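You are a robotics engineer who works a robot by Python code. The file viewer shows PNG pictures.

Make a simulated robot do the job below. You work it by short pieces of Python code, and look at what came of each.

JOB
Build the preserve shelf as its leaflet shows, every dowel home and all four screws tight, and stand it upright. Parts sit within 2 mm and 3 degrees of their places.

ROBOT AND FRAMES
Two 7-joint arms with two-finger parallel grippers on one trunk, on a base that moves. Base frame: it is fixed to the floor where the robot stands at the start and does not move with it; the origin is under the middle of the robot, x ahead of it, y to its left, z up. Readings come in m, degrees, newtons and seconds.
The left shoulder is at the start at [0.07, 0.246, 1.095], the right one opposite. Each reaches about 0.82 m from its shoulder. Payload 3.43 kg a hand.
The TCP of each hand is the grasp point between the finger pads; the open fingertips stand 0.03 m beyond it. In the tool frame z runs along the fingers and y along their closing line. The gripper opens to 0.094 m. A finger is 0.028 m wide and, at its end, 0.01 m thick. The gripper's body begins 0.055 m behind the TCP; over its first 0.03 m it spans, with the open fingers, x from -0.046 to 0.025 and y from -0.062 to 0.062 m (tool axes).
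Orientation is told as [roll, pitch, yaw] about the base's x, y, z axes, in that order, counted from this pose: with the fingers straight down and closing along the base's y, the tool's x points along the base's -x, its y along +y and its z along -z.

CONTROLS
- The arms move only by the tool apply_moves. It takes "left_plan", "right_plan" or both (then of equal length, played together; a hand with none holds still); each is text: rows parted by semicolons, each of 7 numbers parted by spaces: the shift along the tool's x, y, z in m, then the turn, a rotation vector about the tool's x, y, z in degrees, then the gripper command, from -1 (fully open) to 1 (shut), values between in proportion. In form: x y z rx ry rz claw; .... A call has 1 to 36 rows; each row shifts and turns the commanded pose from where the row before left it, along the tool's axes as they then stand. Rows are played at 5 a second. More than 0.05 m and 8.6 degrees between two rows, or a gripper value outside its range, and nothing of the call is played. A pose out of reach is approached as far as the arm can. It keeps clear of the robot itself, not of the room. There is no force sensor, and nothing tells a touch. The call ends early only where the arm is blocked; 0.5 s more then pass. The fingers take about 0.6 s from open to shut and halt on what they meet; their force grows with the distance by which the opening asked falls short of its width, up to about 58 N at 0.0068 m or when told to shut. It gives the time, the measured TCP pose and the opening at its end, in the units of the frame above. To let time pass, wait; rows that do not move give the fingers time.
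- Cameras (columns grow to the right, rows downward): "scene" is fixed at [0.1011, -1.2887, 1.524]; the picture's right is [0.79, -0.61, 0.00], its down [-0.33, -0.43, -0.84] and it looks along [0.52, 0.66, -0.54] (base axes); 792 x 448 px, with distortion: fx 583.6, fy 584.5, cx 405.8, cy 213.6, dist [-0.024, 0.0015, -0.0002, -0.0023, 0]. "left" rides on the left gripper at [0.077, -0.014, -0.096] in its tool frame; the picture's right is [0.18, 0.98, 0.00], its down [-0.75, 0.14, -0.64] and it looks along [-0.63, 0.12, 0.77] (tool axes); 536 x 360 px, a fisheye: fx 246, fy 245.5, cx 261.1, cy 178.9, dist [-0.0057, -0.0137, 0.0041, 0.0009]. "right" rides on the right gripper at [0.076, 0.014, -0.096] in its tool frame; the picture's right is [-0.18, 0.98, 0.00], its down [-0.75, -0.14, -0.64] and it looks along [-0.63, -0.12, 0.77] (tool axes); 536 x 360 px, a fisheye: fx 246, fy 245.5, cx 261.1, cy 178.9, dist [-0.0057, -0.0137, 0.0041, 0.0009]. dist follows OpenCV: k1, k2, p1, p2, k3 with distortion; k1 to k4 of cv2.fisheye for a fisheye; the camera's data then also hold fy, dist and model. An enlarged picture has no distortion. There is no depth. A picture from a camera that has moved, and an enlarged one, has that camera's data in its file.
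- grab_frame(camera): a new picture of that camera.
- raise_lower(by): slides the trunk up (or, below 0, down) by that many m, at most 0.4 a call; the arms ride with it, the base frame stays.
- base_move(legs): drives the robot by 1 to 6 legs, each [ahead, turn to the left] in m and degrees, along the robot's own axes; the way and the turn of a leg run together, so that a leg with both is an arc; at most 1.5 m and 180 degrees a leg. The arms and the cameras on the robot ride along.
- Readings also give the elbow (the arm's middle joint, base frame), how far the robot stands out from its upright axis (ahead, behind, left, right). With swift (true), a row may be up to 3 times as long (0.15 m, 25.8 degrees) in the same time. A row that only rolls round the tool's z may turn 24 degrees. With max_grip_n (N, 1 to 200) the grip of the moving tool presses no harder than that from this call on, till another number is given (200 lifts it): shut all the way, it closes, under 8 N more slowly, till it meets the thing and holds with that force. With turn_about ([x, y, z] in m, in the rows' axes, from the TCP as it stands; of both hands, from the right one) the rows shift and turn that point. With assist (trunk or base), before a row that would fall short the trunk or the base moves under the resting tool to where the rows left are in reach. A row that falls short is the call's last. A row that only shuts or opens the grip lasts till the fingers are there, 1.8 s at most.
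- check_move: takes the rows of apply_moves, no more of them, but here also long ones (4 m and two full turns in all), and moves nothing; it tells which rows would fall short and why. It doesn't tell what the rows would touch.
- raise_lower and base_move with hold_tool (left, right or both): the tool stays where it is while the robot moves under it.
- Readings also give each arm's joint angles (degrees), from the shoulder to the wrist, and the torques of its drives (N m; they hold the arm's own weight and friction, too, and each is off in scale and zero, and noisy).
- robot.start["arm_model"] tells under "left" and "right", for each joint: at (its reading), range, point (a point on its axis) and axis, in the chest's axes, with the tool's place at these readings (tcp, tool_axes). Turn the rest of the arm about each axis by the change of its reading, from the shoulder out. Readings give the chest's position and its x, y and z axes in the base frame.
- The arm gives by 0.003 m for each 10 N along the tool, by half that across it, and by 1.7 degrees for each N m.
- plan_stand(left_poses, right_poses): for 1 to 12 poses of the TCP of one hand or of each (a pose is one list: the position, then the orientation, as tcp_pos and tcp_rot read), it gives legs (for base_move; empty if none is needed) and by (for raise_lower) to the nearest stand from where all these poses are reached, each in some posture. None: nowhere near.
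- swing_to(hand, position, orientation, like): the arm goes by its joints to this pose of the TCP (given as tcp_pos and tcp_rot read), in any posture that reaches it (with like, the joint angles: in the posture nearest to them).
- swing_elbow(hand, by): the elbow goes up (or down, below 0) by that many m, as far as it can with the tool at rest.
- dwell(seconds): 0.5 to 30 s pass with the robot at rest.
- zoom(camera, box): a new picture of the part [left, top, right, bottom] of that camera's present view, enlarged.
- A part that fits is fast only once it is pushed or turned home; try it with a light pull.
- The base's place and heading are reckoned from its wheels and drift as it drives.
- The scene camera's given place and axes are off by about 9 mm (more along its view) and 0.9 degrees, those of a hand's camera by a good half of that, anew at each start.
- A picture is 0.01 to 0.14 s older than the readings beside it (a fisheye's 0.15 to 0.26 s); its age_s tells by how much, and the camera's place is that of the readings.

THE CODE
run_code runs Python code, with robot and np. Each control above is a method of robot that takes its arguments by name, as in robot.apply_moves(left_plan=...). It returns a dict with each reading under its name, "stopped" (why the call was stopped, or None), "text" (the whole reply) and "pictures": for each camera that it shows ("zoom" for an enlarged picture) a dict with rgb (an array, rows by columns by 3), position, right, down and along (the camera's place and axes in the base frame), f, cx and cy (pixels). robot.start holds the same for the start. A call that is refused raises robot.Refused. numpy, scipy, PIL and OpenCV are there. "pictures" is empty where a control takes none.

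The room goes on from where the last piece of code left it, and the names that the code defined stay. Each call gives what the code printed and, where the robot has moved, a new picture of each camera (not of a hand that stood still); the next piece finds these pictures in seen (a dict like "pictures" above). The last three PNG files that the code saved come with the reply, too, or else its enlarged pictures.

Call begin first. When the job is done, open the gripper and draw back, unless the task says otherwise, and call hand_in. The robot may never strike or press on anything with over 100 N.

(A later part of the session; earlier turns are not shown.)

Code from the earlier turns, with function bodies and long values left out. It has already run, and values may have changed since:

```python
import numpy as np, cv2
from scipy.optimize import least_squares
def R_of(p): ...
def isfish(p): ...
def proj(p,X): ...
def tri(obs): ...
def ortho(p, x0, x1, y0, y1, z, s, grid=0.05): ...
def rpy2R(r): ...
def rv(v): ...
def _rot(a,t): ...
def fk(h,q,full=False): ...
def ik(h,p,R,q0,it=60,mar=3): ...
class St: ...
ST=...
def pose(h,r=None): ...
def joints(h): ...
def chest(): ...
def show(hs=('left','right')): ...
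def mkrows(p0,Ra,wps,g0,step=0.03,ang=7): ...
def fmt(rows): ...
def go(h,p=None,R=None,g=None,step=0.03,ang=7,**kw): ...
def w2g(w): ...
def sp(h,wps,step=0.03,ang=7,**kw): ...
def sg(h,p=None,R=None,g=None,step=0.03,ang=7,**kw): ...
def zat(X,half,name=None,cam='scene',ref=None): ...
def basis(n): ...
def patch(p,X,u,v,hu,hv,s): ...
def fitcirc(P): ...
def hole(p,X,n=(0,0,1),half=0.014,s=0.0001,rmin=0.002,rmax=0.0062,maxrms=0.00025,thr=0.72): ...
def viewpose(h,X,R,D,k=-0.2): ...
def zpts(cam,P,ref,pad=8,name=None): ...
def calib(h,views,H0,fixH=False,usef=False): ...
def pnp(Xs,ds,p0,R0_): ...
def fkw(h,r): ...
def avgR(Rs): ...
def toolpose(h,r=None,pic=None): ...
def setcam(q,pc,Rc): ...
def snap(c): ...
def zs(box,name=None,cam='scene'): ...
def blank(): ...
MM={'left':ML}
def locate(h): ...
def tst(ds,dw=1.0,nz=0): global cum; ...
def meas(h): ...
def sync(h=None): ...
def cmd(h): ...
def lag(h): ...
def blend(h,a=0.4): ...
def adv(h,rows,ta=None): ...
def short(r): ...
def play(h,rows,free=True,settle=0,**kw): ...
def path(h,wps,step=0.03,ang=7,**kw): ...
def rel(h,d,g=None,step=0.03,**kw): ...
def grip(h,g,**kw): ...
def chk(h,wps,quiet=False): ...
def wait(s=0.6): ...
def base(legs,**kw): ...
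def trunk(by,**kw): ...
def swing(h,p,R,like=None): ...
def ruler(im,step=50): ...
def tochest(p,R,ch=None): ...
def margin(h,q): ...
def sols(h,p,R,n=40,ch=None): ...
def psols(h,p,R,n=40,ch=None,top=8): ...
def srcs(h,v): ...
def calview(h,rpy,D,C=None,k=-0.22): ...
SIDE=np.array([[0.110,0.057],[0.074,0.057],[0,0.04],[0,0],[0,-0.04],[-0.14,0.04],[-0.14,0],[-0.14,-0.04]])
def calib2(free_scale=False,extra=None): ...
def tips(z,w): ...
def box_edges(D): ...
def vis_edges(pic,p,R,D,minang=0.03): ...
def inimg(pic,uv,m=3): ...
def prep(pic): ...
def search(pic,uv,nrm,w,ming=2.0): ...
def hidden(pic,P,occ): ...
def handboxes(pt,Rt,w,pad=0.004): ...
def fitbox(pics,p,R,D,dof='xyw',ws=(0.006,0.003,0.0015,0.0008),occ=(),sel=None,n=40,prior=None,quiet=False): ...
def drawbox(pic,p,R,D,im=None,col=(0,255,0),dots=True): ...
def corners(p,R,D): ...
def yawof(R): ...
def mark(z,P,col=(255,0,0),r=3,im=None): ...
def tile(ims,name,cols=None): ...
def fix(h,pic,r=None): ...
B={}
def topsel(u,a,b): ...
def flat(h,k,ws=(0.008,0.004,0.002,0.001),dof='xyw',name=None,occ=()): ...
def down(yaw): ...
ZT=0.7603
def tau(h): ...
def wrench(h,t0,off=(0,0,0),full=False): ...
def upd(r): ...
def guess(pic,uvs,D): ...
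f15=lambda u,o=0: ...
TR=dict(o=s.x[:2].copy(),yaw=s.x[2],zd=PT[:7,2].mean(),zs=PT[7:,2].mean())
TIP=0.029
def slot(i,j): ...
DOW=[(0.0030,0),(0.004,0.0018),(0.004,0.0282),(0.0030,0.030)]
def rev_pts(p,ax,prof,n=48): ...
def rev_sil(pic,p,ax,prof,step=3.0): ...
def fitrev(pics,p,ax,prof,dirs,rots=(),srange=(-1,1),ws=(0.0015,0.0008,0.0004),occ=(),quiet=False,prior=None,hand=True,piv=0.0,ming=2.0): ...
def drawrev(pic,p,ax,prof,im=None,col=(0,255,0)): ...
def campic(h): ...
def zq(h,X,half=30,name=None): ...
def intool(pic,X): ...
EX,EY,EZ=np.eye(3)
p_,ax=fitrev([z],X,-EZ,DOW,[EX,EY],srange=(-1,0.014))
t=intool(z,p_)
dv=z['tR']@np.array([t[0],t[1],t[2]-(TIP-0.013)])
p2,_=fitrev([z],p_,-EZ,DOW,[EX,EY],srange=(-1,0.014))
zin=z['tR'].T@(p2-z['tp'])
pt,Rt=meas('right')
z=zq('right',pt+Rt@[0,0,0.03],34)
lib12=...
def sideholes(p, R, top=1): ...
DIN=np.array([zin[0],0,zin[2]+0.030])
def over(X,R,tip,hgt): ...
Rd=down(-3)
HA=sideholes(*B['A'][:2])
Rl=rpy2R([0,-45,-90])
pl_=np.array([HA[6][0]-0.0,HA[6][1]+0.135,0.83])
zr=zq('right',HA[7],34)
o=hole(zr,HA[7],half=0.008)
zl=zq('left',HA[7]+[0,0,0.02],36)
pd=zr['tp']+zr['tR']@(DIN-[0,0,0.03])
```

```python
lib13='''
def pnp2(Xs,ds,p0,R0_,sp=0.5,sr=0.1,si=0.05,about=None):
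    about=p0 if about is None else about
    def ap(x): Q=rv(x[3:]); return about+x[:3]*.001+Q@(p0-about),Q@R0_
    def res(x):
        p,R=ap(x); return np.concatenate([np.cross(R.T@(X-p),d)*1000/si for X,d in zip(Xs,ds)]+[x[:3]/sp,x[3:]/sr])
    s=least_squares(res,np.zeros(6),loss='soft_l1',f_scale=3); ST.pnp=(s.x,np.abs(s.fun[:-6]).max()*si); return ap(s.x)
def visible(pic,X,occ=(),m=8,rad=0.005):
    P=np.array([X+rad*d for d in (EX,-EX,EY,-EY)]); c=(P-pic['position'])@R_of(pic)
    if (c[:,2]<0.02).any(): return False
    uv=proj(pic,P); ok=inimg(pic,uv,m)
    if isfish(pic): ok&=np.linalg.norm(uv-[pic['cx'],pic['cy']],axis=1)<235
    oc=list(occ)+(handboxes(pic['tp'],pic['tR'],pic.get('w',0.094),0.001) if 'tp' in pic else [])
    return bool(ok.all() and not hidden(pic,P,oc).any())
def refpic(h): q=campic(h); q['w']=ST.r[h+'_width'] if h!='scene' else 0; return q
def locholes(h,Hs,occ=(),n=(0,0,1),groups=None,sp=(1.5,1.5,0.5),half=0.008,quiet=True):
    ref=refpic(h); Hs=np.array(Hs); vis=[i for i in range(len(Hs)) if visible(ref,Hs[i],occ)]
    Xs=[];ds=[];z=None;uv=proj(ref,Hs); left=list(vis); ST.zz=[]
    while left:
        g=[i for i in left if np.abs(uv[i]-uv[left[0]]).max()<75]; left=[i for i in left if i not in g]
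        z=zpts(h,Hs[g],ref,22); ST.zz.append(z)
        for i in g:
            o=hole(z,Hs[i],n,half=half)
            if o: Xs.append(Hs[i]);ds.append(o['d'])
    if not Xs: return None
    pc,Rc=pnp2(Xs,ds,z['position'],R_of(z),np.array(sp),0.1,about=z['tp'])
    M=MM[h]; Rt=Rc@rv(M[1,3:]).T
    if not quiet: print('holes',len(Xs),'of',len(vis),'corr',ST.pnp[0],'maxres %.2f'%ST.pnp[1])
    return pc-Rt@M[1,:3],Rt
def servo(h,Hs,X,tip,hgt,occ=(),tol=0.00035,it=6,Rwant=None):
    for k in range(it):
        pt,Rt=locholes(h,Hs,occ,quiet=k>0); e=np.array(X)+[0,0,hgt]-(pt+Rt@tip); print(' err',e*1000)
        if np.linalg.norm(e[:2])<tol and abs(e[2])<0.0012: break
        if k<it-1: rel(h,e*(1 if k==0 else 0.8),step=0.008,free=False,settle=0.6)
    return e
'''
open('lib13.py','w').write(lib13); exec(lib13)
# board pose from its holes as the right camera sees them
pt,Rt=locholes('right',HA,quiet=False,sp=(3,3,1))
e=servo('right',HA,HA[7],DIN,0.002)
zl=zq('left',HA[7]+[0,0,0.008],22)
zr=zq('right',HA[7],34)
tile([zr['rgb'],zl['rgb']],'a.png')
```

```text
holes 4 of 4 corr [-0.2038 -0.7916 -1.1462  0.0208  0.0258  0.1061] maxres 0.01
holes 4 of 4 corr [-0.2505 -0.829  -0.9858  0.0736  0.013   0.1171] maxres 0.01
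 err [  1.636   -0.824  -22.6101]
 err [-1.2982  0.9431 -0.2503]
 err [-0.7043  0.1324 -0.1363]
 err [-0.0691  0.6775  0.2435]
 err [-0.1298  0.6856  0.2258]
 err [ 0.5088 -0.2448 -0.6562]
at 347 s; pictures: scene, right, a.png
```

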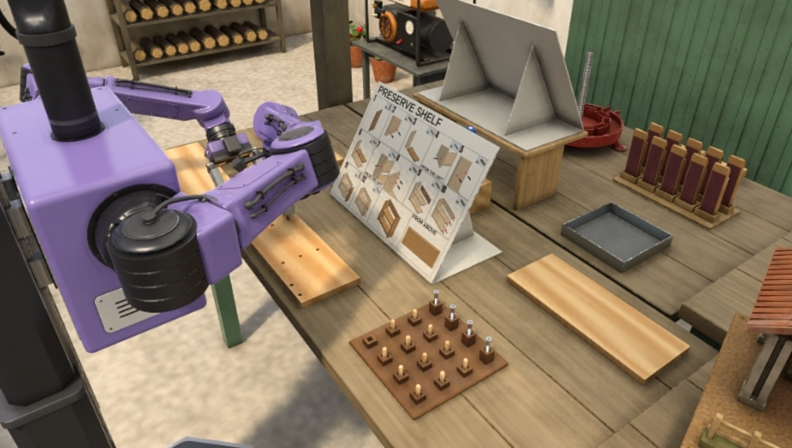

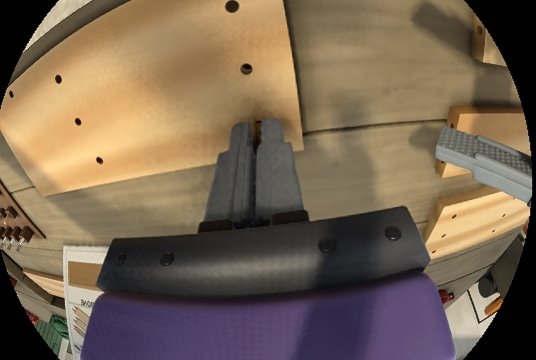

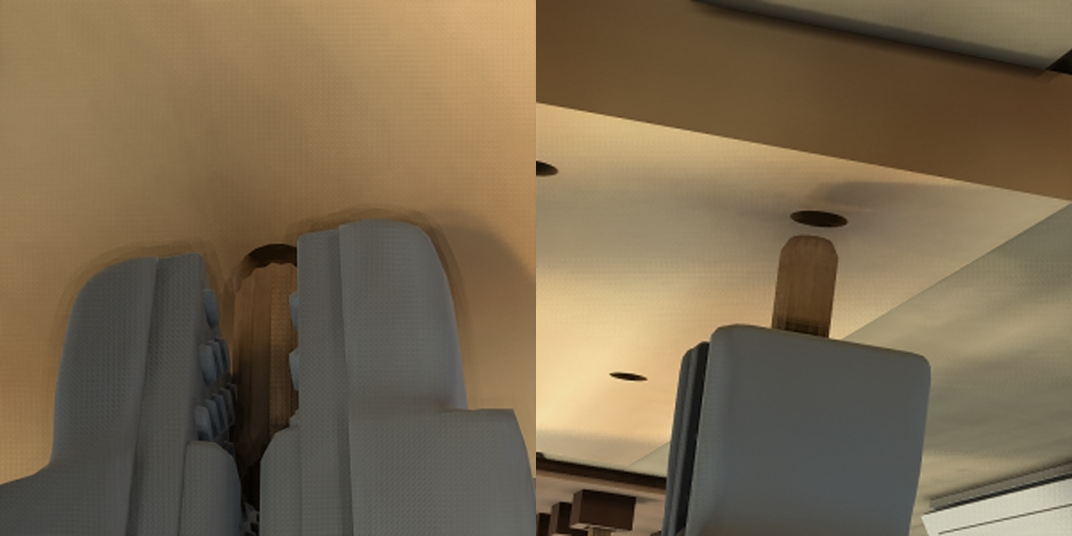

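```python
t0=tau('right'); c0=cmd('right')[0]
rel('right',[0.0003,0,0],free=False)
for k in range(9):
    rel('right',[0,0,-0.002],free=False,settle=0.5)
    pt,Rt=locholes('right',HA); tipz=(pt+Rt@DIN)-HA[7]; F=wrench('right',t0)
    print('cmd %.1f'%((cmd('right')[0]-c0)[2]*1000),'tip',tipz*1000,'F',F)
    if F[2]>15 or ST.bad: break
zl=zq('left',HA[7]+[0,0,0.008],22,'a.png')
```

```text
cmd -2.0 tip [0.18   0.8738 0.1387] F [ 0.2484  0.335  -0.9947]
cmd -4.0 tip [ 0.8858  0.9097 -1.815 ] F [ 0.2337  0.1739 -0.7294]
cmd -6.0 tip [ 0.4166 -0.2394 -3.4989] F [ 0.0116 -1.5814  1.394 ]
cmd -8.0 tip [ 0.4067 -0.2062 -4.0278] F [-0.0977 -1.3673  3.7075]
cmd -10.0 tip [ 0.4022 -0.2167 -4.8821] F [ 1.5595 -2.2909  5.4918]
cmd -12.0 tip [ 0.4066 -0.1942 -6.3227] F [ 0.6921 -1.7067  8.5895]
cmd -14.0 tip [ 0.3671 -0.1876 -6.9453] F [ 2.0172 -2.7817 10.6909]
cmd -16.0 tip [ 0.3711 -0.1889 -7.8318] F [ 1.1066 -2.1208 12.4171]
cmd -18.0 tip [ 0.2565 -0.1471 -9.2439] F [ 2.9584  0.7015 15.6612]
at 357 s; pictures: scene, right, a.png
```

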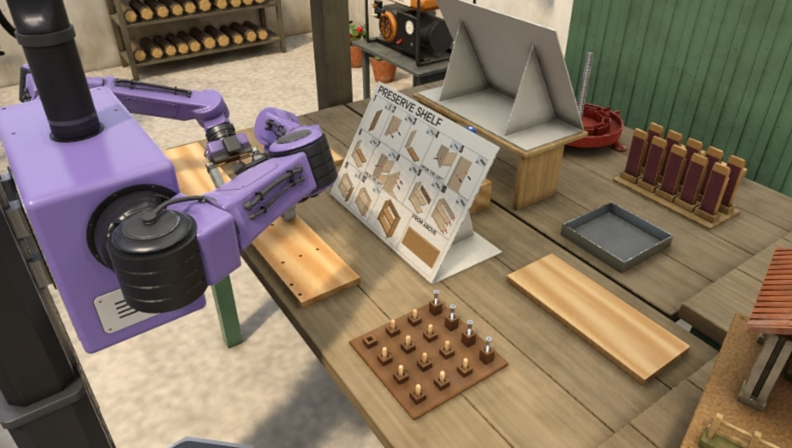

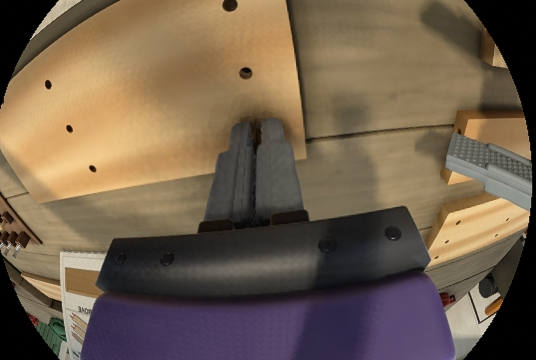

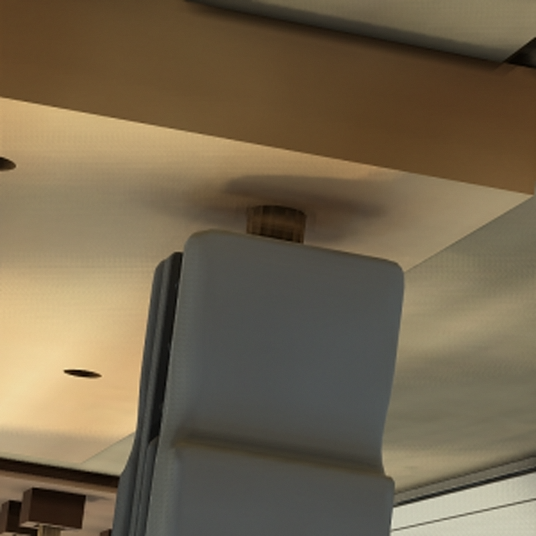

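```python
for k in range(7):
    rel('right',[0,0,-0.002],free=False,settle=0.5)
    pt,Rt=locholes('right',HA); tipz=(pt+Rt@DIN)-HA[7]; F=wrench('right',t0)
    print('cmd %.1f'%((cmd('right')[0]-c0)[2]*1000),'tip',tipz*1000,'F',F)
    if F[2]>38 or ST.bad: break
zl=zq('left',HA[7]+[0,0,0.008],22,'a.png')
```

```text
cmd -20.0 tip [ 0.2491 -0.1482 -9.9649] F [ 1.2659 -2.2058 17.8371]
cmd -22.0 tip [  0.1514  -0.1093 -11.1881] F [ 1.0558 -2.8014 18.1177]
cmd -24.0 tip [  0.1204  -0.085  -11.2285] F [ 4.1706 -0.9125 20.9819]
cmd -26.0 tip [  0.0087  -0.09   -11.4822] F [ 1.5942 -2.8736 27.8374]
cmd -28.0 tip [ -0.3321  -0.0893 -14.0837] F [ 3.2489 -0.866  26.9208]
cmd -30.0 tip [  0.6514  -0.1365 -15.4007] F [ 0.938  -3.2672 28.8468]
cmd -32.0 tip [  0.6051  -0.0883 -15.5867] F [-0.5729 -2.8292 32.4807]
at 365 s; pictures: scene, right, a.png
```

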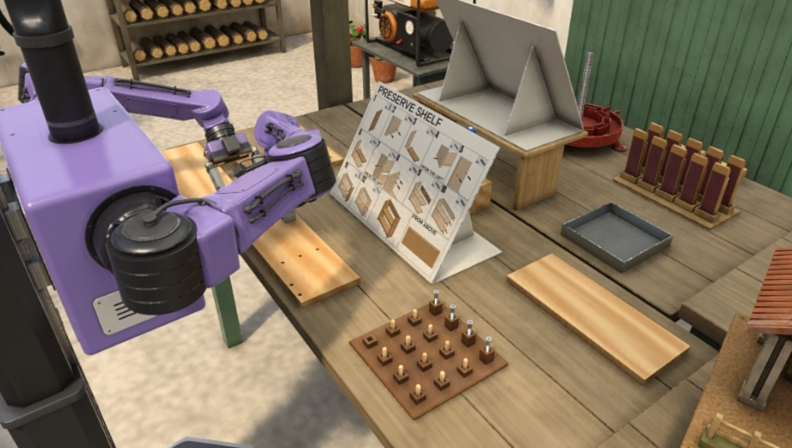

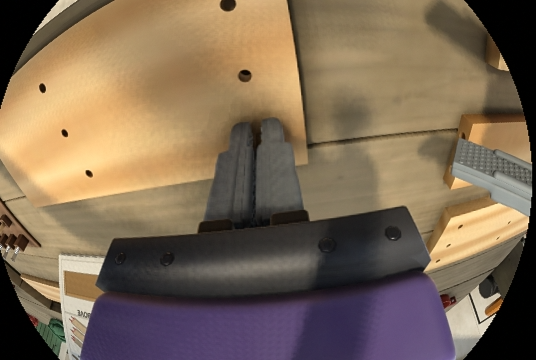

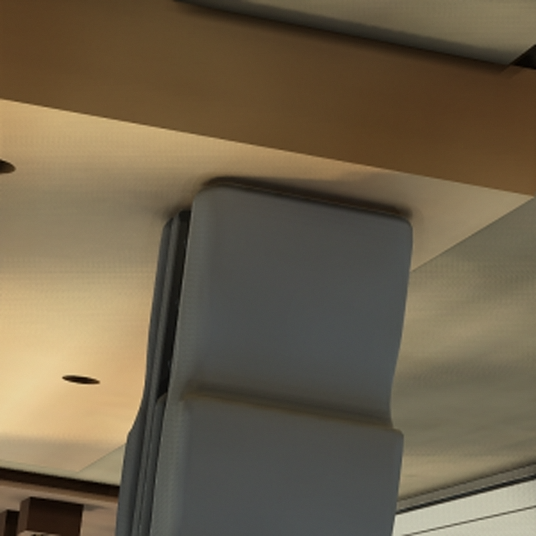

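```python
rel('right',[0,0,0.013],step=0.005,free=False,settle=0.5); print(lag('right'))
grip('right',w2g(0.024),settle=0.5)
rel('right',[0,0,0.04],step=0.01,settle=0.6)
zl=zq('left',HA[7]+[0,0,0.008],22)
def height(zl,H,guess=0.019):
    # dowel top above the board: measured against the hole's own place in the same picture
    p_,ax=fitrev([zl],H+[0,0,guess],-EZ,DOW,[R_of(zl)[:,0]*[1,1,0],EZ],srange=(-1,0.012),ws=(0.002,0.001,0.0004))
    return p_,ax
pt,Rt=locholes('left',HA[[2,3,4,5,6]],quiet=False,half=0.012) or (None,None)
p_,ax=height(zl,HA[7]); print((p_-HA[7])*1000)
tile([zl['rgb'],mark(zl,[HA[7],HA[6]],im=drawrev(zl,p_,ax,DOW))],'a.png')
```

```text
[-0.1779  1.4866 -0.7932 -0.0135  0.2726  0.0783]
holes 5 of 5 corr [-0.5911 -0.5782 -0.6948  0.0475 -0.0223 -0.0857] maxres 0.02
rev n=81 inl=1.00 rms=0.056 moved [1.0013 0.6924]
[ 0.9843  0.129  19.6924]
at 370 s; pictures: scene, right, a.png
```

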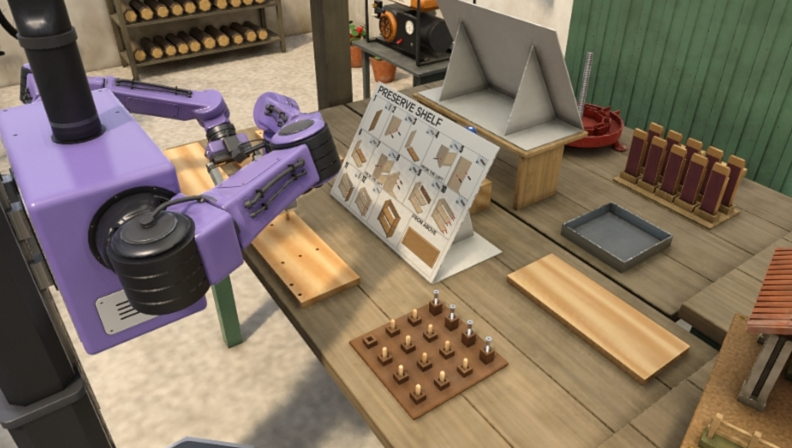

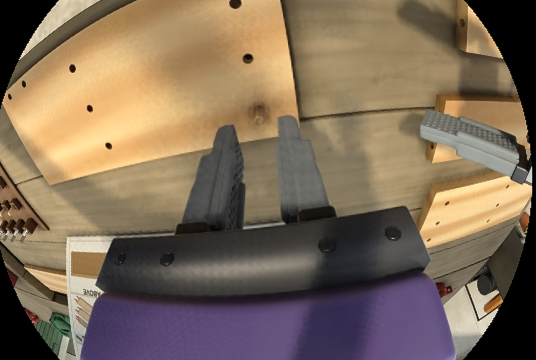

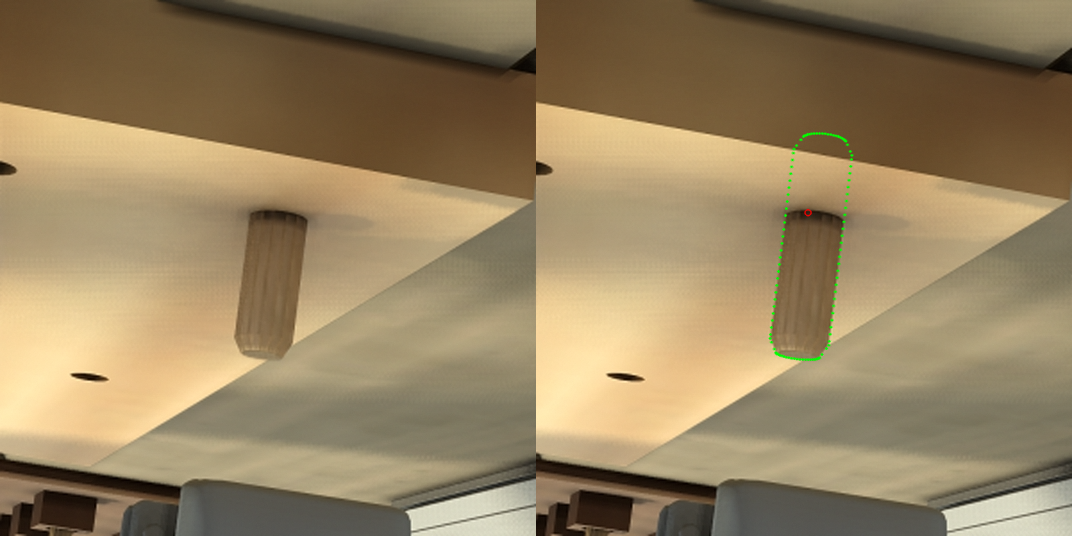

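```python
DOW=[(0.0027,0),(0.0039,0.0025),(0.0039,0.0275),(0.0027,0.030)]
p_,ax=height(zl,HA[7]); print((p_-HA[7])*1000)
grip('right',1)
go('right',HA[7]+[0,0,0.019+TIP+0.003],Rd,step=0.01,settle=0.6)
t0=tau('right'); c0=cmd('right')[0]
for k in range(6):
    rel('right',[0,0,-0.003],free=False,settle=0.5)
    pt,Rt=locholes('right',HA); F=wrench('right',t0)
    print('cmd %.1f'%((cmd('right')[0]-c0)[2]*1000),'tip',(pt+Rt@[0,0,TIP]-HA[7])*1000,'F',F)
    if F[2]>30 or ST.bad: break
go('right',c0+[0,0,0.03],step=0.008,settle=0.5)
zl=zq('left',HA[7]+[0,0,0.008],22,'a.png'); p_,ax=height(zl,HA[7]); print((p_-HA[7])*1000)
```

```text
rev n=82 inl=0.95 rms=0.061 moved [1.0258 0.8477]
[ 1.0084  0.1321 19.8477]
cmd -3.0 tip [ 0.3355 -1.4177 19.3655] F [-0.0617 -0.3408  4.1446]
cmd -6.0 tip [ 0.239  -1.1295 19.1947] F [ 2.1508  1.7719 10.0208]
cmd -9.0 tip [ 0.2596 -1.1309 19.0782] F [ 0.8454 -1.2184 17.6611]
cmd -12.0 tip [ 0.2792 -1.1338 18.9689] F [ 0.7442 -1.6676 22.6099]
cmd -15.0 tip [ 0.2399 -1.1239 19.0443] F [ 0.9791 -1.7817 29.4361]
cmd -18.0 tip [ 0.1907 -1.1442 19.0792] F [ 1.2324 -2.0123 36.5011]
rev n=82 inl=0.93 rms=0.072 moved [0.6945 0.9077]
[ 0.6827  0.0902 19.9077]
at 381 s; pictures: scene, right, a.png
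```

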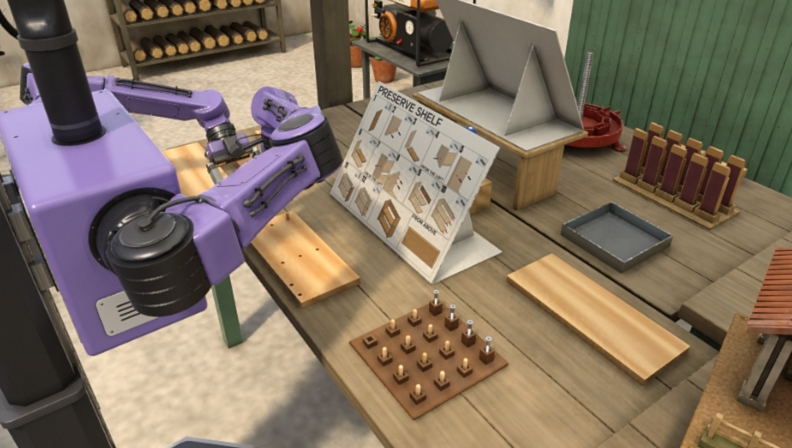

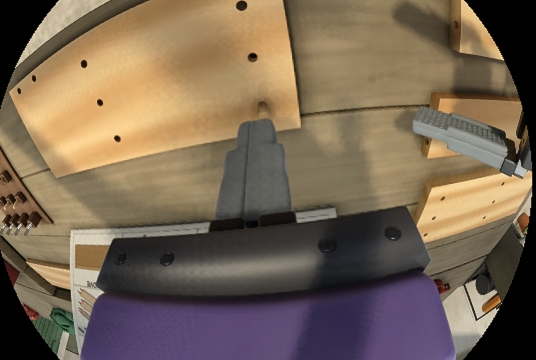

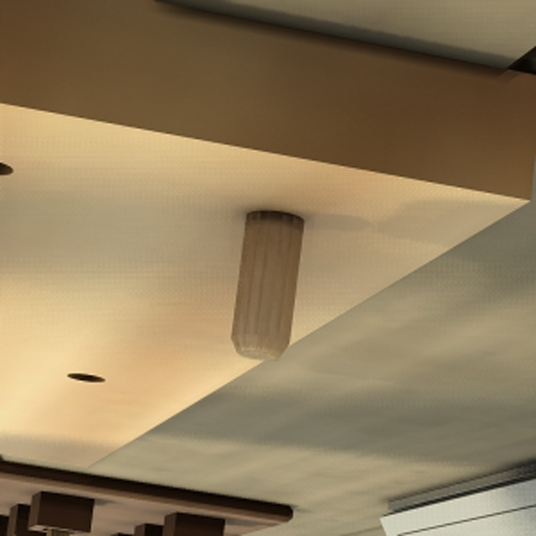

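```python
lib14='''
def over(X,R,tip,hgt): return np.array(X)+[0,0,hgt]-R@tip
def pick_dowel(i,j,depth=0.013,via=(),yaw=-3.6):
    h='right'; X=slot(i,j); Rd=down(yaw); ST.ims=[]
    sp(h,list(via)+[(X+[0,0,0.075],Rd,w2g(0.028)),(X+[0,0,TIP+0.006],None,None,0.015)],settle=0.6)
    z=zq(h,X,34); p_,ax=fitrev([z],X,-EZ,DOW,[EX,EY],srange=(-1,0.014),ws=(0.004,0.002,0.001,0.0004)); ST.ims.append(drawrev(z,p_,ax,DOW))
    if ST.fit[1]<0.7 or ST.fit[0]<40: tile(ST.ims,'a.png'); raise RuntimeError('dowel not found')
    TR['o']=TR['o']+0.7*(p_-X)[:2]
    t=intool(z,p_); rel(h,z['tR']@np.array([t[0],t[1],t[2]-(TIP-depth)]),step=0.008,settle=0.5,free=False)
    z=zq(h,p_,34); p2,_=fitrev([z],p_,-EZ,DOW,[EX,EY],srange=(-1,0.014),quiet=True); t=intool(z,p2); print('dowel in tool',t*1000)
    if abs(t[1])>0.0009:
        rel(h,z['tR']@np.array([t[0],t[1],0])*0.8,settle=0.5,free=False)
        z=zq(h,p_,34); p2,_=fitrev([z],p_,-EZ,DOW,[EX,EY],srange=(-1,0.014),quiet=True); t=intool(z,p2); print('dowel in tool',t*1000)
    grip(h,1,settle=0.5); w=ST.r['right_width']
    path(h,[(cmd(h)[0]+[0,0,0.016],None,None,0.006),(cmd(h)[0]+[0,0,0.07],None)],settle=0.5)
    if not 0.004<ST.r['right_width']<0.008: raise RuntimeError('grip %s %s'%(w,ST.r['right_width']))
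    pt,Rt=meas(h); z=zq(h,pt+Rt@[0,0,0.03],34); ST.ims.append(drawrev(z,z['tp']+z['tR']@np.array([t[0],0,t[2]]),z['tR'][:,2],DOW))
    return np.array([t[0],0,t[2]+0.030])
def pushdown(h,X,tip,loc,steps,Fmax):
    t0=tau(h); c0=cmd(h)[0]; out=[]
    for d in steps:
        rel(h,[0,0,-d],step=0.002,free=False,settle=0.5)
        pt,Rt=loc(); e=(pt+Rt@tip-X)*1000; F=wrench(h,t0); out.append((e,F))
        print('  cmd %.1f'%((cmd(h)[0]-c0)[2]*1000),'tip',np.round(e,2),'F',np.round(F,1))
        if F[2]>Fmax or ST.bad: break
    return out
def put_dowel(Hs,k,tip,Rd,occ=(),free=None):
    h='right'; X=Hs[k]; Hv=Hs if free is None else Hs[free]; loc=lambda:locholes(h,Hv,occ)
    e=servo(h,Hv,X,tip,0.002,occ,tol=0.0005,it=5)
    if np.linalg.norm(e[:2])>0.001: raise RuntimeError('not aligned')
    rel(h,[e[0]*.5,e[1]*.5,e[2]],free=False)
    o=pushdown(h,X,tip,loc,[0.007],30)
    if o[-1][0][2]>-2.2: rel(h,[0,0,0.008],free=False); raise RuntimeError('did not enter')
    o=pushdown(h,X,tip,loc,[0.009,0.006],30)
    l=lag(h); rel(h,-l[:3]/1000*[0,0,1],step=0.005,free=False,settle=0.5)
    grip(h,w2g(0.022),settle=0.5); rel(h,[0,0,0.022],step=0.011)
    grip(h,1); go(h,X+[0,0,0.019+TIP+0.002],Rd,step=0.01,settle=0.5)
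    o=pushdown(h,X,np.array([0,0,TIP]),loc,[0.009,0.006],30)
    l=lag(h); rel(h,[0,0,0.05],step=0.01)
    return o[-1][0][2]
'''
open('lib14.py','w').write(lib14); exec(lib14)
rel('right',[0,0,0.02])
DIN=pick_dowel(0,1,via=[([0.53,-0.5,0.89],None)])
tile(ST.ims,'a.png')
sp('right',[(over(HA[5],Rd,DIN,0.07),Rd),(over(HA[5],Rd,DIN,0.02),Rd)],settle=0.6)
print(put_dowel(HA,5,DIN,Rd,free=[0,1,2,3,4,5,6]))
zl=zq('left',HA[6]+[0,0,0.008],60,'b.png')
```

```text
rev n=70 inl=1.00 rms=0.065 moved [ 1.9374 -0.3628]
dowel in tool [-0.7793  1.1131 15.9097]
dowel in tool [-0.0614  0.2213 15.6967]
holes 5 of 5 corr [ 0.3534 -1.2055 -0.9292 -0.0665  0.1185 -0.0537] maxres 0.05
 err [ -0.4636  -0.0453 -17.4591]
 err [-0.0111  0.6352  0.945 ]
 err [-0.1714  0.6791  0.877 ]
 err [-0.2201  0.3773 -0.1104]
  cmd -7.0 tip [-0.51  0.45 -4.3 ] F [ 0.2  0.1 -1.5]
  cmd -9.0 tip [  0.26  -0.31 -11.04] F [ 0.3 -1.4  5.3]
  cmd -15.0 tip [ -0.12   0.03 -14.83] F [-1.  -2.8 13.4]
  cmd -9.0 tip [ 0.23 -1.7  19.17] F [ 0.9 -2.7 13.6]
  cmd -15.0 tip [ 0.26 -1.78 18.85] F [ 1.5 -2.3 26.1]
18.85324351474249
at 415 s; pictures: scene, right, a.png, b.png
```

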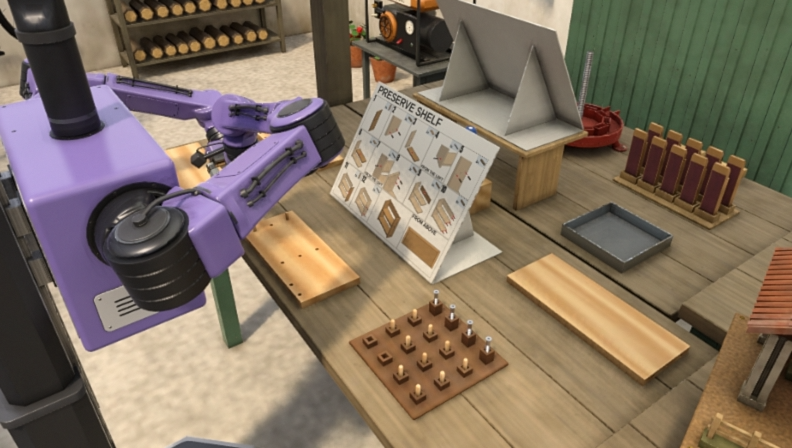

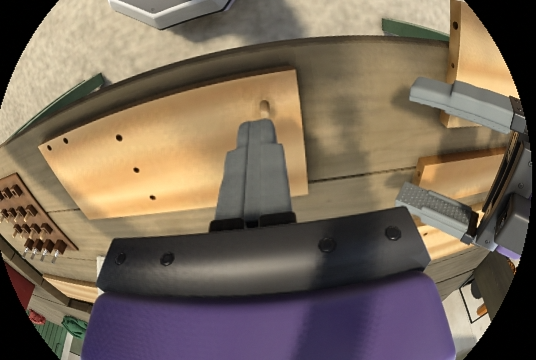

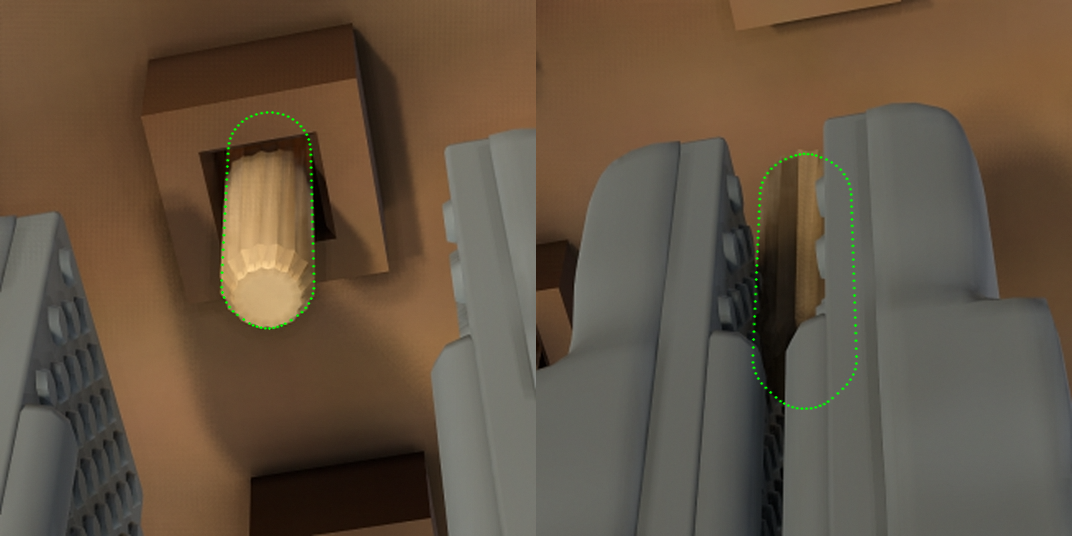

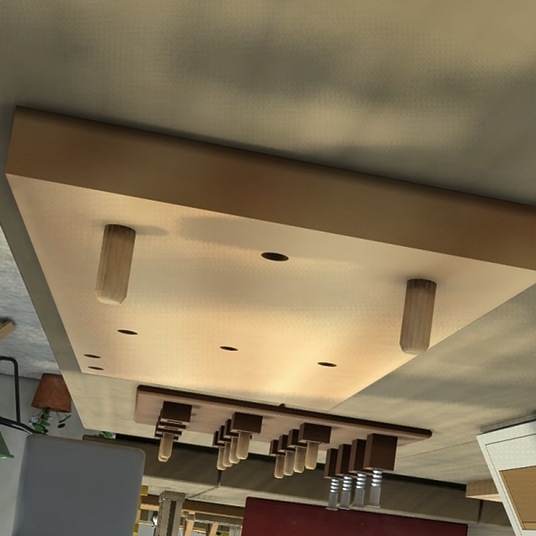

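```python
sp('left',[(cmd('left')[0]+[0,0.05,0.12],None),([0.55,0.0,1.02],down(-3))])
sp('right',[([0.54,-0.45,0.95],None,-1),([0.56,-0.97,0.98],rpy2R([0,-8,-3]))],settle=0.6)
pa1=snap('right'); za1=zs([130,0,400,190],None,'right')
sp('right',[([0.66,-0.90,0.98],rpy2R([0,-22,-3]))],settle=0.6)
pa2=snap('right'); za2=zs([120,0,400,200],None,'right')
tile([ortho(pa1,0.38,1.1,-1.2,-0.6,ZT,0.001),ortho(pa2,0.38,1.1,-1.2,-0.6,ZT,0.001)],'a.png')
tile([ruler(za1['rgb']),ruler(za2['rgb'])],'b.png')
```

```text
at 429 s; pictures: scene, right, left, a.png, b.png
```

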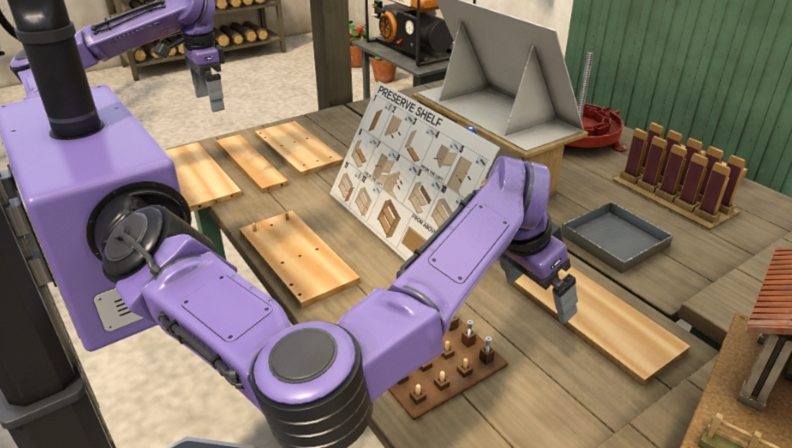

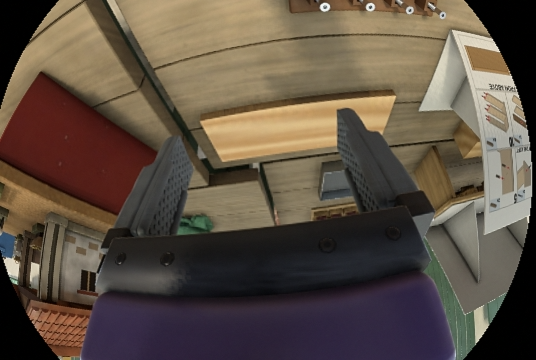

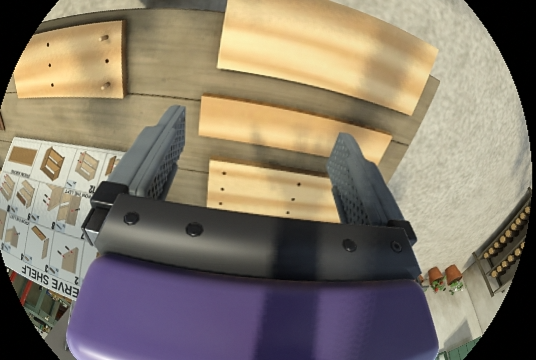

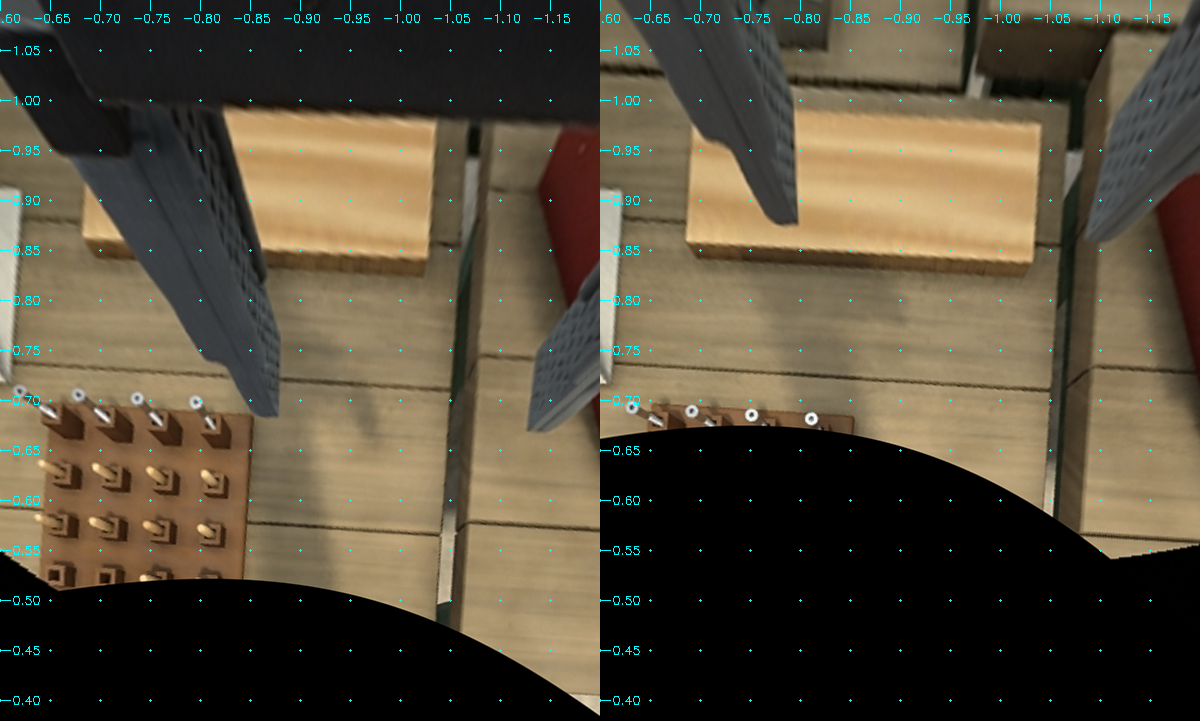

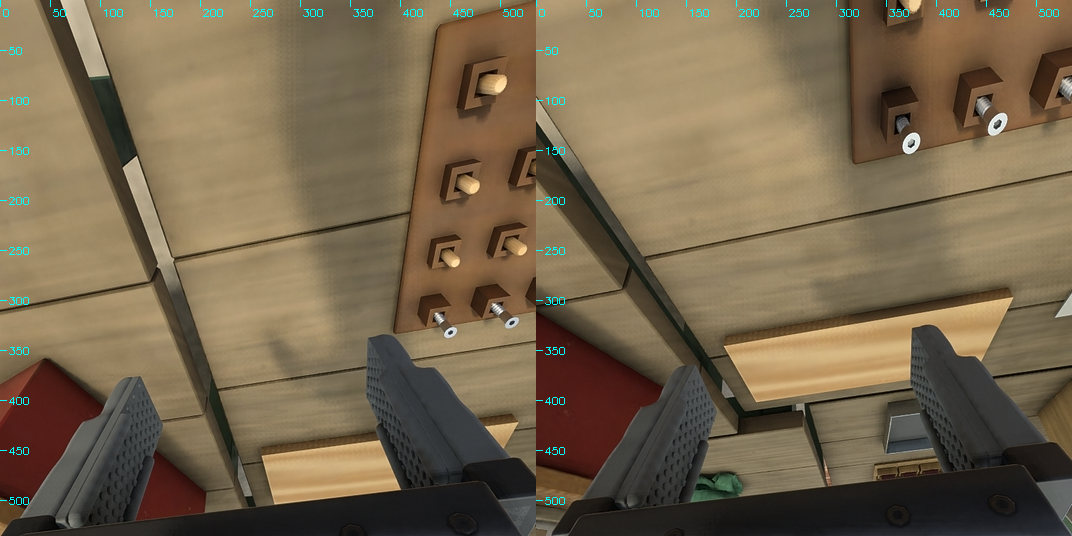

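```python
print(tri([(za1,(204,414)),(za2,(88,290))]))
lib15='''
SCR=[(0.005,0),(0.005,0.0006),(0.0035,0.003),(0.0035,0.046),(0.002,0.050)]
HEAD=[(0.005,0),(0.005,0.0003)]
def findhead(h,X,ws=(0.004,0.002,0.001,0.0004),half=30,ax=-EZ):
    z=zq(h,X,half); im,ok=patch(z,X,EX,EY,0.012,0.012,0.0001)
    f=im.astype(np.float32); m=(f[...,2]>0.85*f[...,0])&(f.mean(2)>0.8*np.percentile(f.mean(2)[f[...,2]>0.85*f[...,0]],90))
    a=np.arange(-50,51); k=(np.hypot(*np.meshgrid(a,a))<=50)&(np.hypot(*np.meshgrid(a,a))>=26)
    sc=cv2.filter2D(m.astype(np.float32),-1,k.astype(np.float32),borderType=cv2.BORDER_CONSTANT); r,c=np.unravel_index(sc.argmax(),sc.shape)
    X1=np.array(X)+[(c-120)*1e-4,(r-120)*1e-4,0]
    p_,_=fitrev([z],X1,ax,HEAD,[EX,EY],ws=(0.0008,0.0004),quiet=True); print('head',np.round((p_-X)*1000,2),'score %.2f'%(sc.max()/k.sum()),ST.fit)
    return p_,z
def pick_screw(X,Rd,depth=0.010,via=(),lift=0.07):
    h='right'; ST.ims=[]
    sp(h,list(via)+[(X+[0,0,0.075],Rd,w2g(0.028)),(X+[0,0,TIP+0.006],None,None,0.015)],settle=0.6)
    p_,z=findhead(h,X); ST.ims.append(drawrev(z,p_,-EZ,HEAD))
    if ST.fit[1]<0.7: tile(ST.ims,'a.png'); raise RuntimeError('screw not found')
    t=intool(z,p_); rel(h,z['tR']@np.array([t[0],t[1],t[2]-(TIP-depth)]),step=0.008,settle=0.5,free=False)
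    for k in range(3):
        p2,z=findhead(h,p_); t=intool(z,p2); print('head in tool',t*1000)
        if abs(t[1])<0.0006 or k==2: break
        rel(h,z['tR']@np.array([t[0],t[1],0])*0.8,settle=0.5,free=False)
    grip(h,1,settle=0.5); print('w',ST.r['right_width'])
    path(h,[(cmd(h)[0]+[0,0,0.03],None,None,0.006),(cmd(h)[0]+[0,0,lift],None)],settle=0.5)
    pt,Rt=meas(h); z=zq(h,pt+Rt@[0,0,0.04],34); ST.ims.append(drawrev(z,z['tp']+z['tR']@np.array([t[0],0,t[2]]),z['tR'][:,2],SCR)); print('w',ST.r['right_width'])
    return np.array([t[0],0,t[2]])
'''
open('lib15.py','w').write(lib15); exec(lib15)
SH=pick_screw(slot(3,3),down(-3.6))
tile(ST.ims,'a.png')
```

```text
(array([ 0.7107, -1.062 ,  0.7987]), [0.00018443250884500958, 0.000184432508845229])
head [ 0.93 -0.8   0.  ] score 0.99 (98, np.float64(1.0))
head [-0.46  0.34  0.  ] score 0.86 (111, np.float64(1.0))
head in tool [-0.9905 -0.005  19.0518]
w 0.0084
w 0.0084
at 437 s; pictures: scene, right, a.png
```

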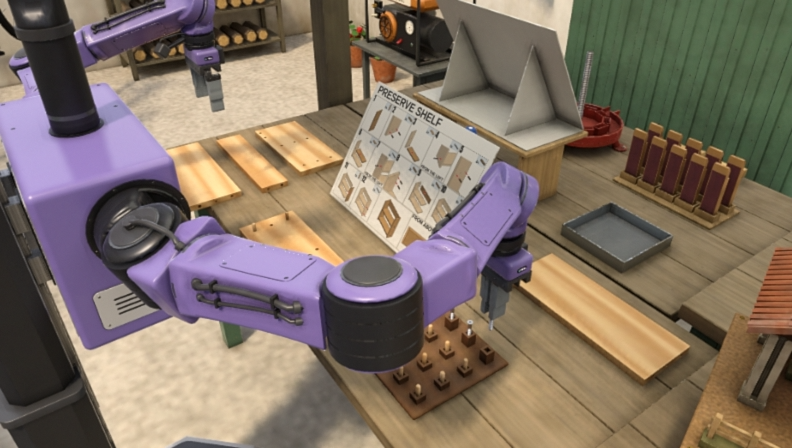

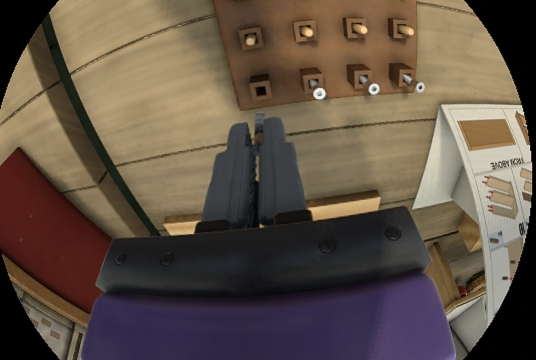

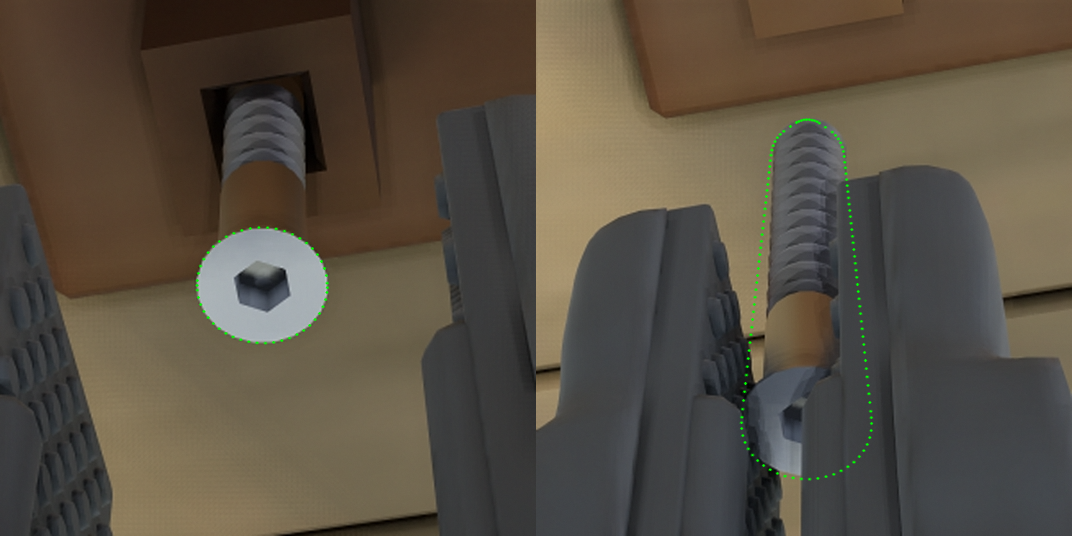

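```python
lib16='''
SCRT=[(0.0034,0.02),(0.0034,0.046),(0.002,0.050)]
def screw_tip(SH):
    pt,Rt=meas('right'); z=zq('right',pt+Rt@(SH+[0,0,0.035]),26); R=z['tR']
    p_,ax=fitrev([z],z['tp']+R@SH,R[:,2],SCRT,[],rots=[R[:,0],R[:,1]],srange=(0.03,1),ws=(0.001,0.0005),prior=[2,2]); ST.ims=[drawrev(z,p_,ax,SCRT)]
    t=intool(z,p_+ax*0.05); print('tip in tool',t*1000); return t
'''
open('lib16.py','w').write(lib16); exec(lib16)
sp('right',[([0.56,-0.7,0.92],None),(over(HA[3],Rd,SH+[0,0,.05],0.05),Rd),(over(HA[3],Rd,SH+[0,0,.05],0.015),Rd)],settle=0.6)
STIP=screw_tip(SH)
Hv=HA[[0,1,2,3,4,6]]
e=servo('right',Hv,HA[3],STIP,0.002,tol=0.0005,it=5)
o=pushdown('right',HA[3],STIP,lambda:locholes('right',Hv),[0.004,0.003,0.003,0.003,0.003],4)
z=zq('right',HA[3],34); tile(ST.ims+[z['rgb']],'a.png')
```

```text
rev n=63 inl=0.90 rms=0.084 moved [-0.2779  0.2932]
tip in tool [-0.7346  0.2425 69.0506]
holes 5 of 5 corr [ 0.9344 -1.8772 -0.4215 -0.0122 -0.0236 -0.1916] maxres 0.01
 err [  0.5029   1.7372 -13.128 ]
 err [-0.6435  0.2099 -0.634 ]
 err [ 0.013  -0.7505  0.7484]
 err [ 0.0128 -0.6755  0.5751]
 err [-0.7608  0.0761 -0.7503]
  cmd -4.0 tip [ 0.25 -0.76 -1.62] F [-0.2 -0.6  1.2]
  cmd -7.0 tip [ 0.06 -0.5  -5.13] F [ 0.7  1.5 -0.1]
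  cmd -10.0 tip [ 0.17 -0.33 -8.26] F [ 0.2  0.3 -0.5]
  cmd -13.0 tip [ -0.03  -0.09 -10.65] F [ 0.5 -0.4  0.7]
  cmd -16.0 tip [ -0.05  -0.05 -14.35] F [ 0.2  0.1 -0.3]
at 453 s; pictures: scene, right, a.png
```

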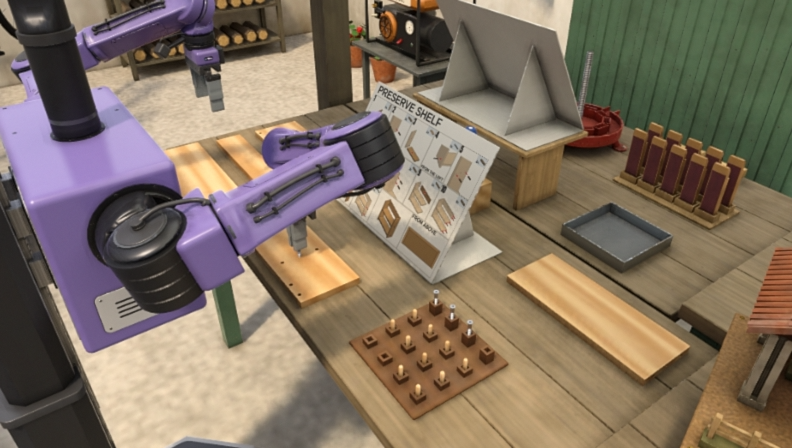

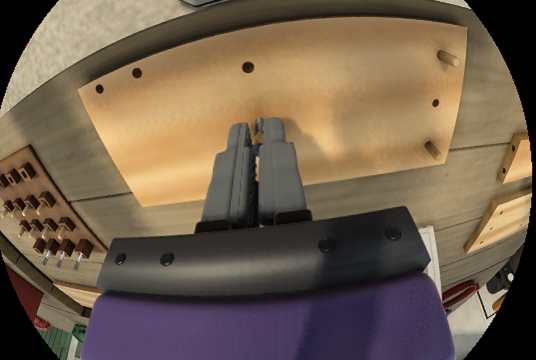

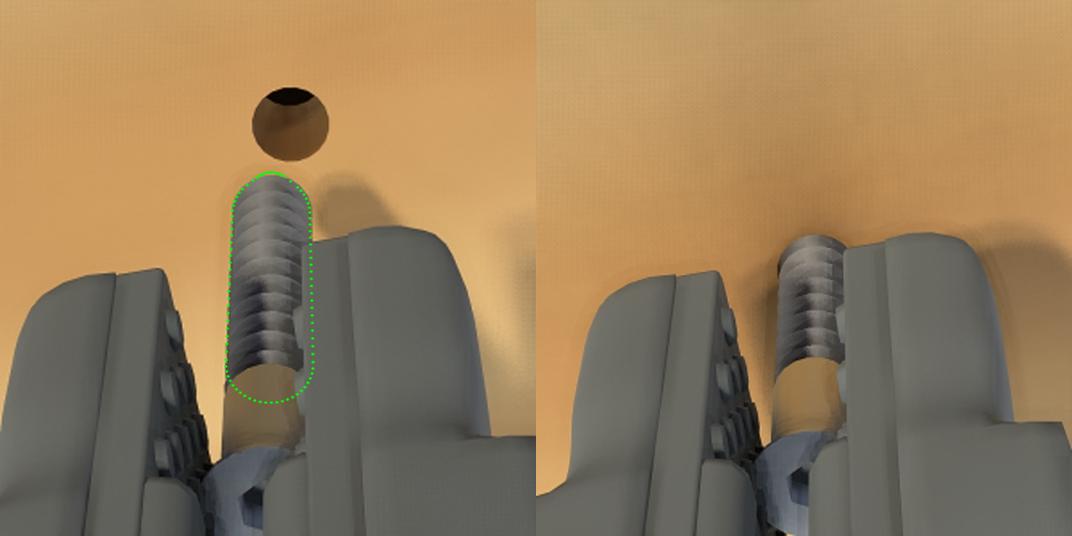

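```python
rel('right',[0,0,-0.001],free=False,settle=0.5)
grip('right',w2g(0.026),settle=0.5)
rel('right',[0,0,0.05],step=0.012,settle=0.5)
z=zq('right',HA[3]+[0,0,0.02],34,'a.png')
sp('right',[([0.56,-0.52,1.0],None,-1)])
trunk(0.155)
base([[0.27,0],[0,10]])
show()
```

```text
chest [0.1639, -0.4327, 1.253]
base [0.4359, -0.4426, 8.6] out [0.454, 0.272, 0.599, 0.46]
left [0.7389, 0.051, 1.1746] [0.0, 0.2, 7.3] w 0.0941 q [100.7, 95.7, 98.8, 117.2, -29.2, -138.0, 74.0] el [0.4222, 0.1012, 1.2573]
right [0.8415, -0.4579, 1.1537] [0.1, 0.1, 7.1] w 0.0938 q [122.5, 35.3, 72.9, 116.3, -35.3, -97.6, 106.2] el [0.7763, -0.7822, 1.3842]
base [0.4359, -0.4426, 8.6] chest [0.4348, -0.4414, 1.2522] t 466.2
at 466 s; pictures: scene, right, left, a.png
```

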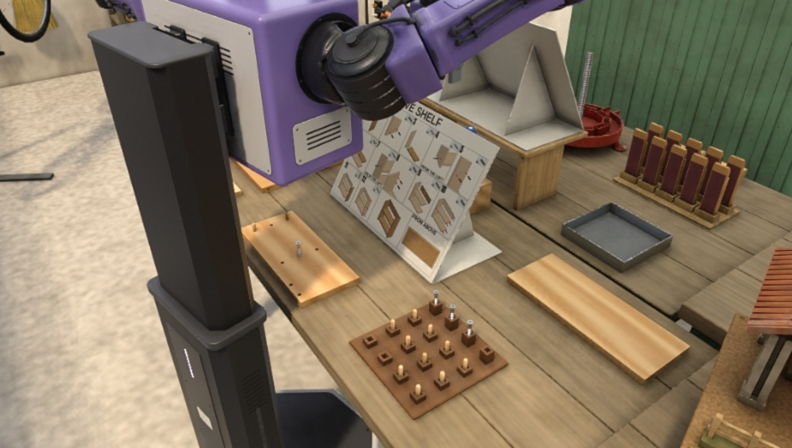

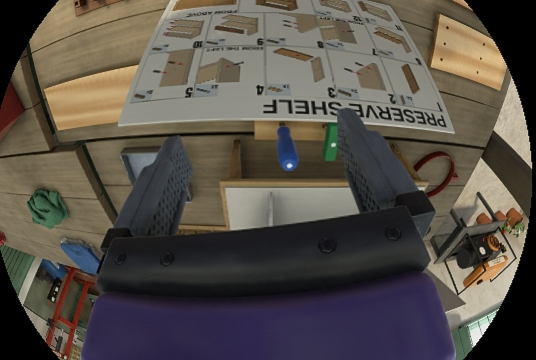

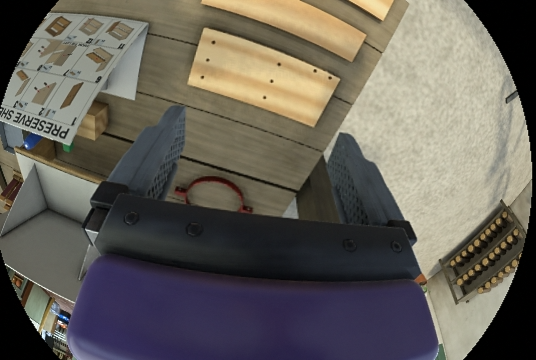

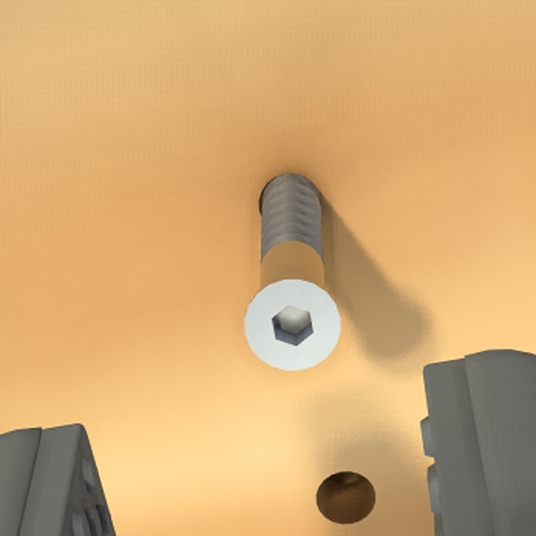

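```python
r1=snap('right'); zr1=zs([200,80,460,230],None,'right')
sp('right',[([0.95,-0.36,1.15],down(-3))],settle=0.6)
zr2=zs([150,10,410,220],None,'right')
sp('left',[([0.85,0.02,1.08],rpy2R([0,-25,-50])),([0.96,-0.03,0.99],rpy2R([0,-48,-90]))],settle=0.6)
zl1=zs([160,20,380,220],None,'left')
tile([ruler(z['rgb']) for z in (zr1,zr2,zl1)],'a.png'); show()
```

```text
left [0.9627, -0.0315, 0.9897] [-0.2, -48.1, -89.8] w 0.0941 q [80.2, 48.4, 81.5, 49.7, -5.2, -102.1, -75.3] el [0.6459, 0.0405, 1.2075]
right [0.9506, -0.3605, 1.1496] [0.1, 0.0, -3.1] w 0.0938 q [115.2, 11.5, 71.7, 78.1, -32.1, -100.3, 103.5] el [0.8088, -0.6623, 1.3623]
base [0.4359, -0.4426, 8.6] chest [0.4351, -0.4411, 1.2502] t 472.7
at 473 s; pictures: scene, right, left, a.png
```

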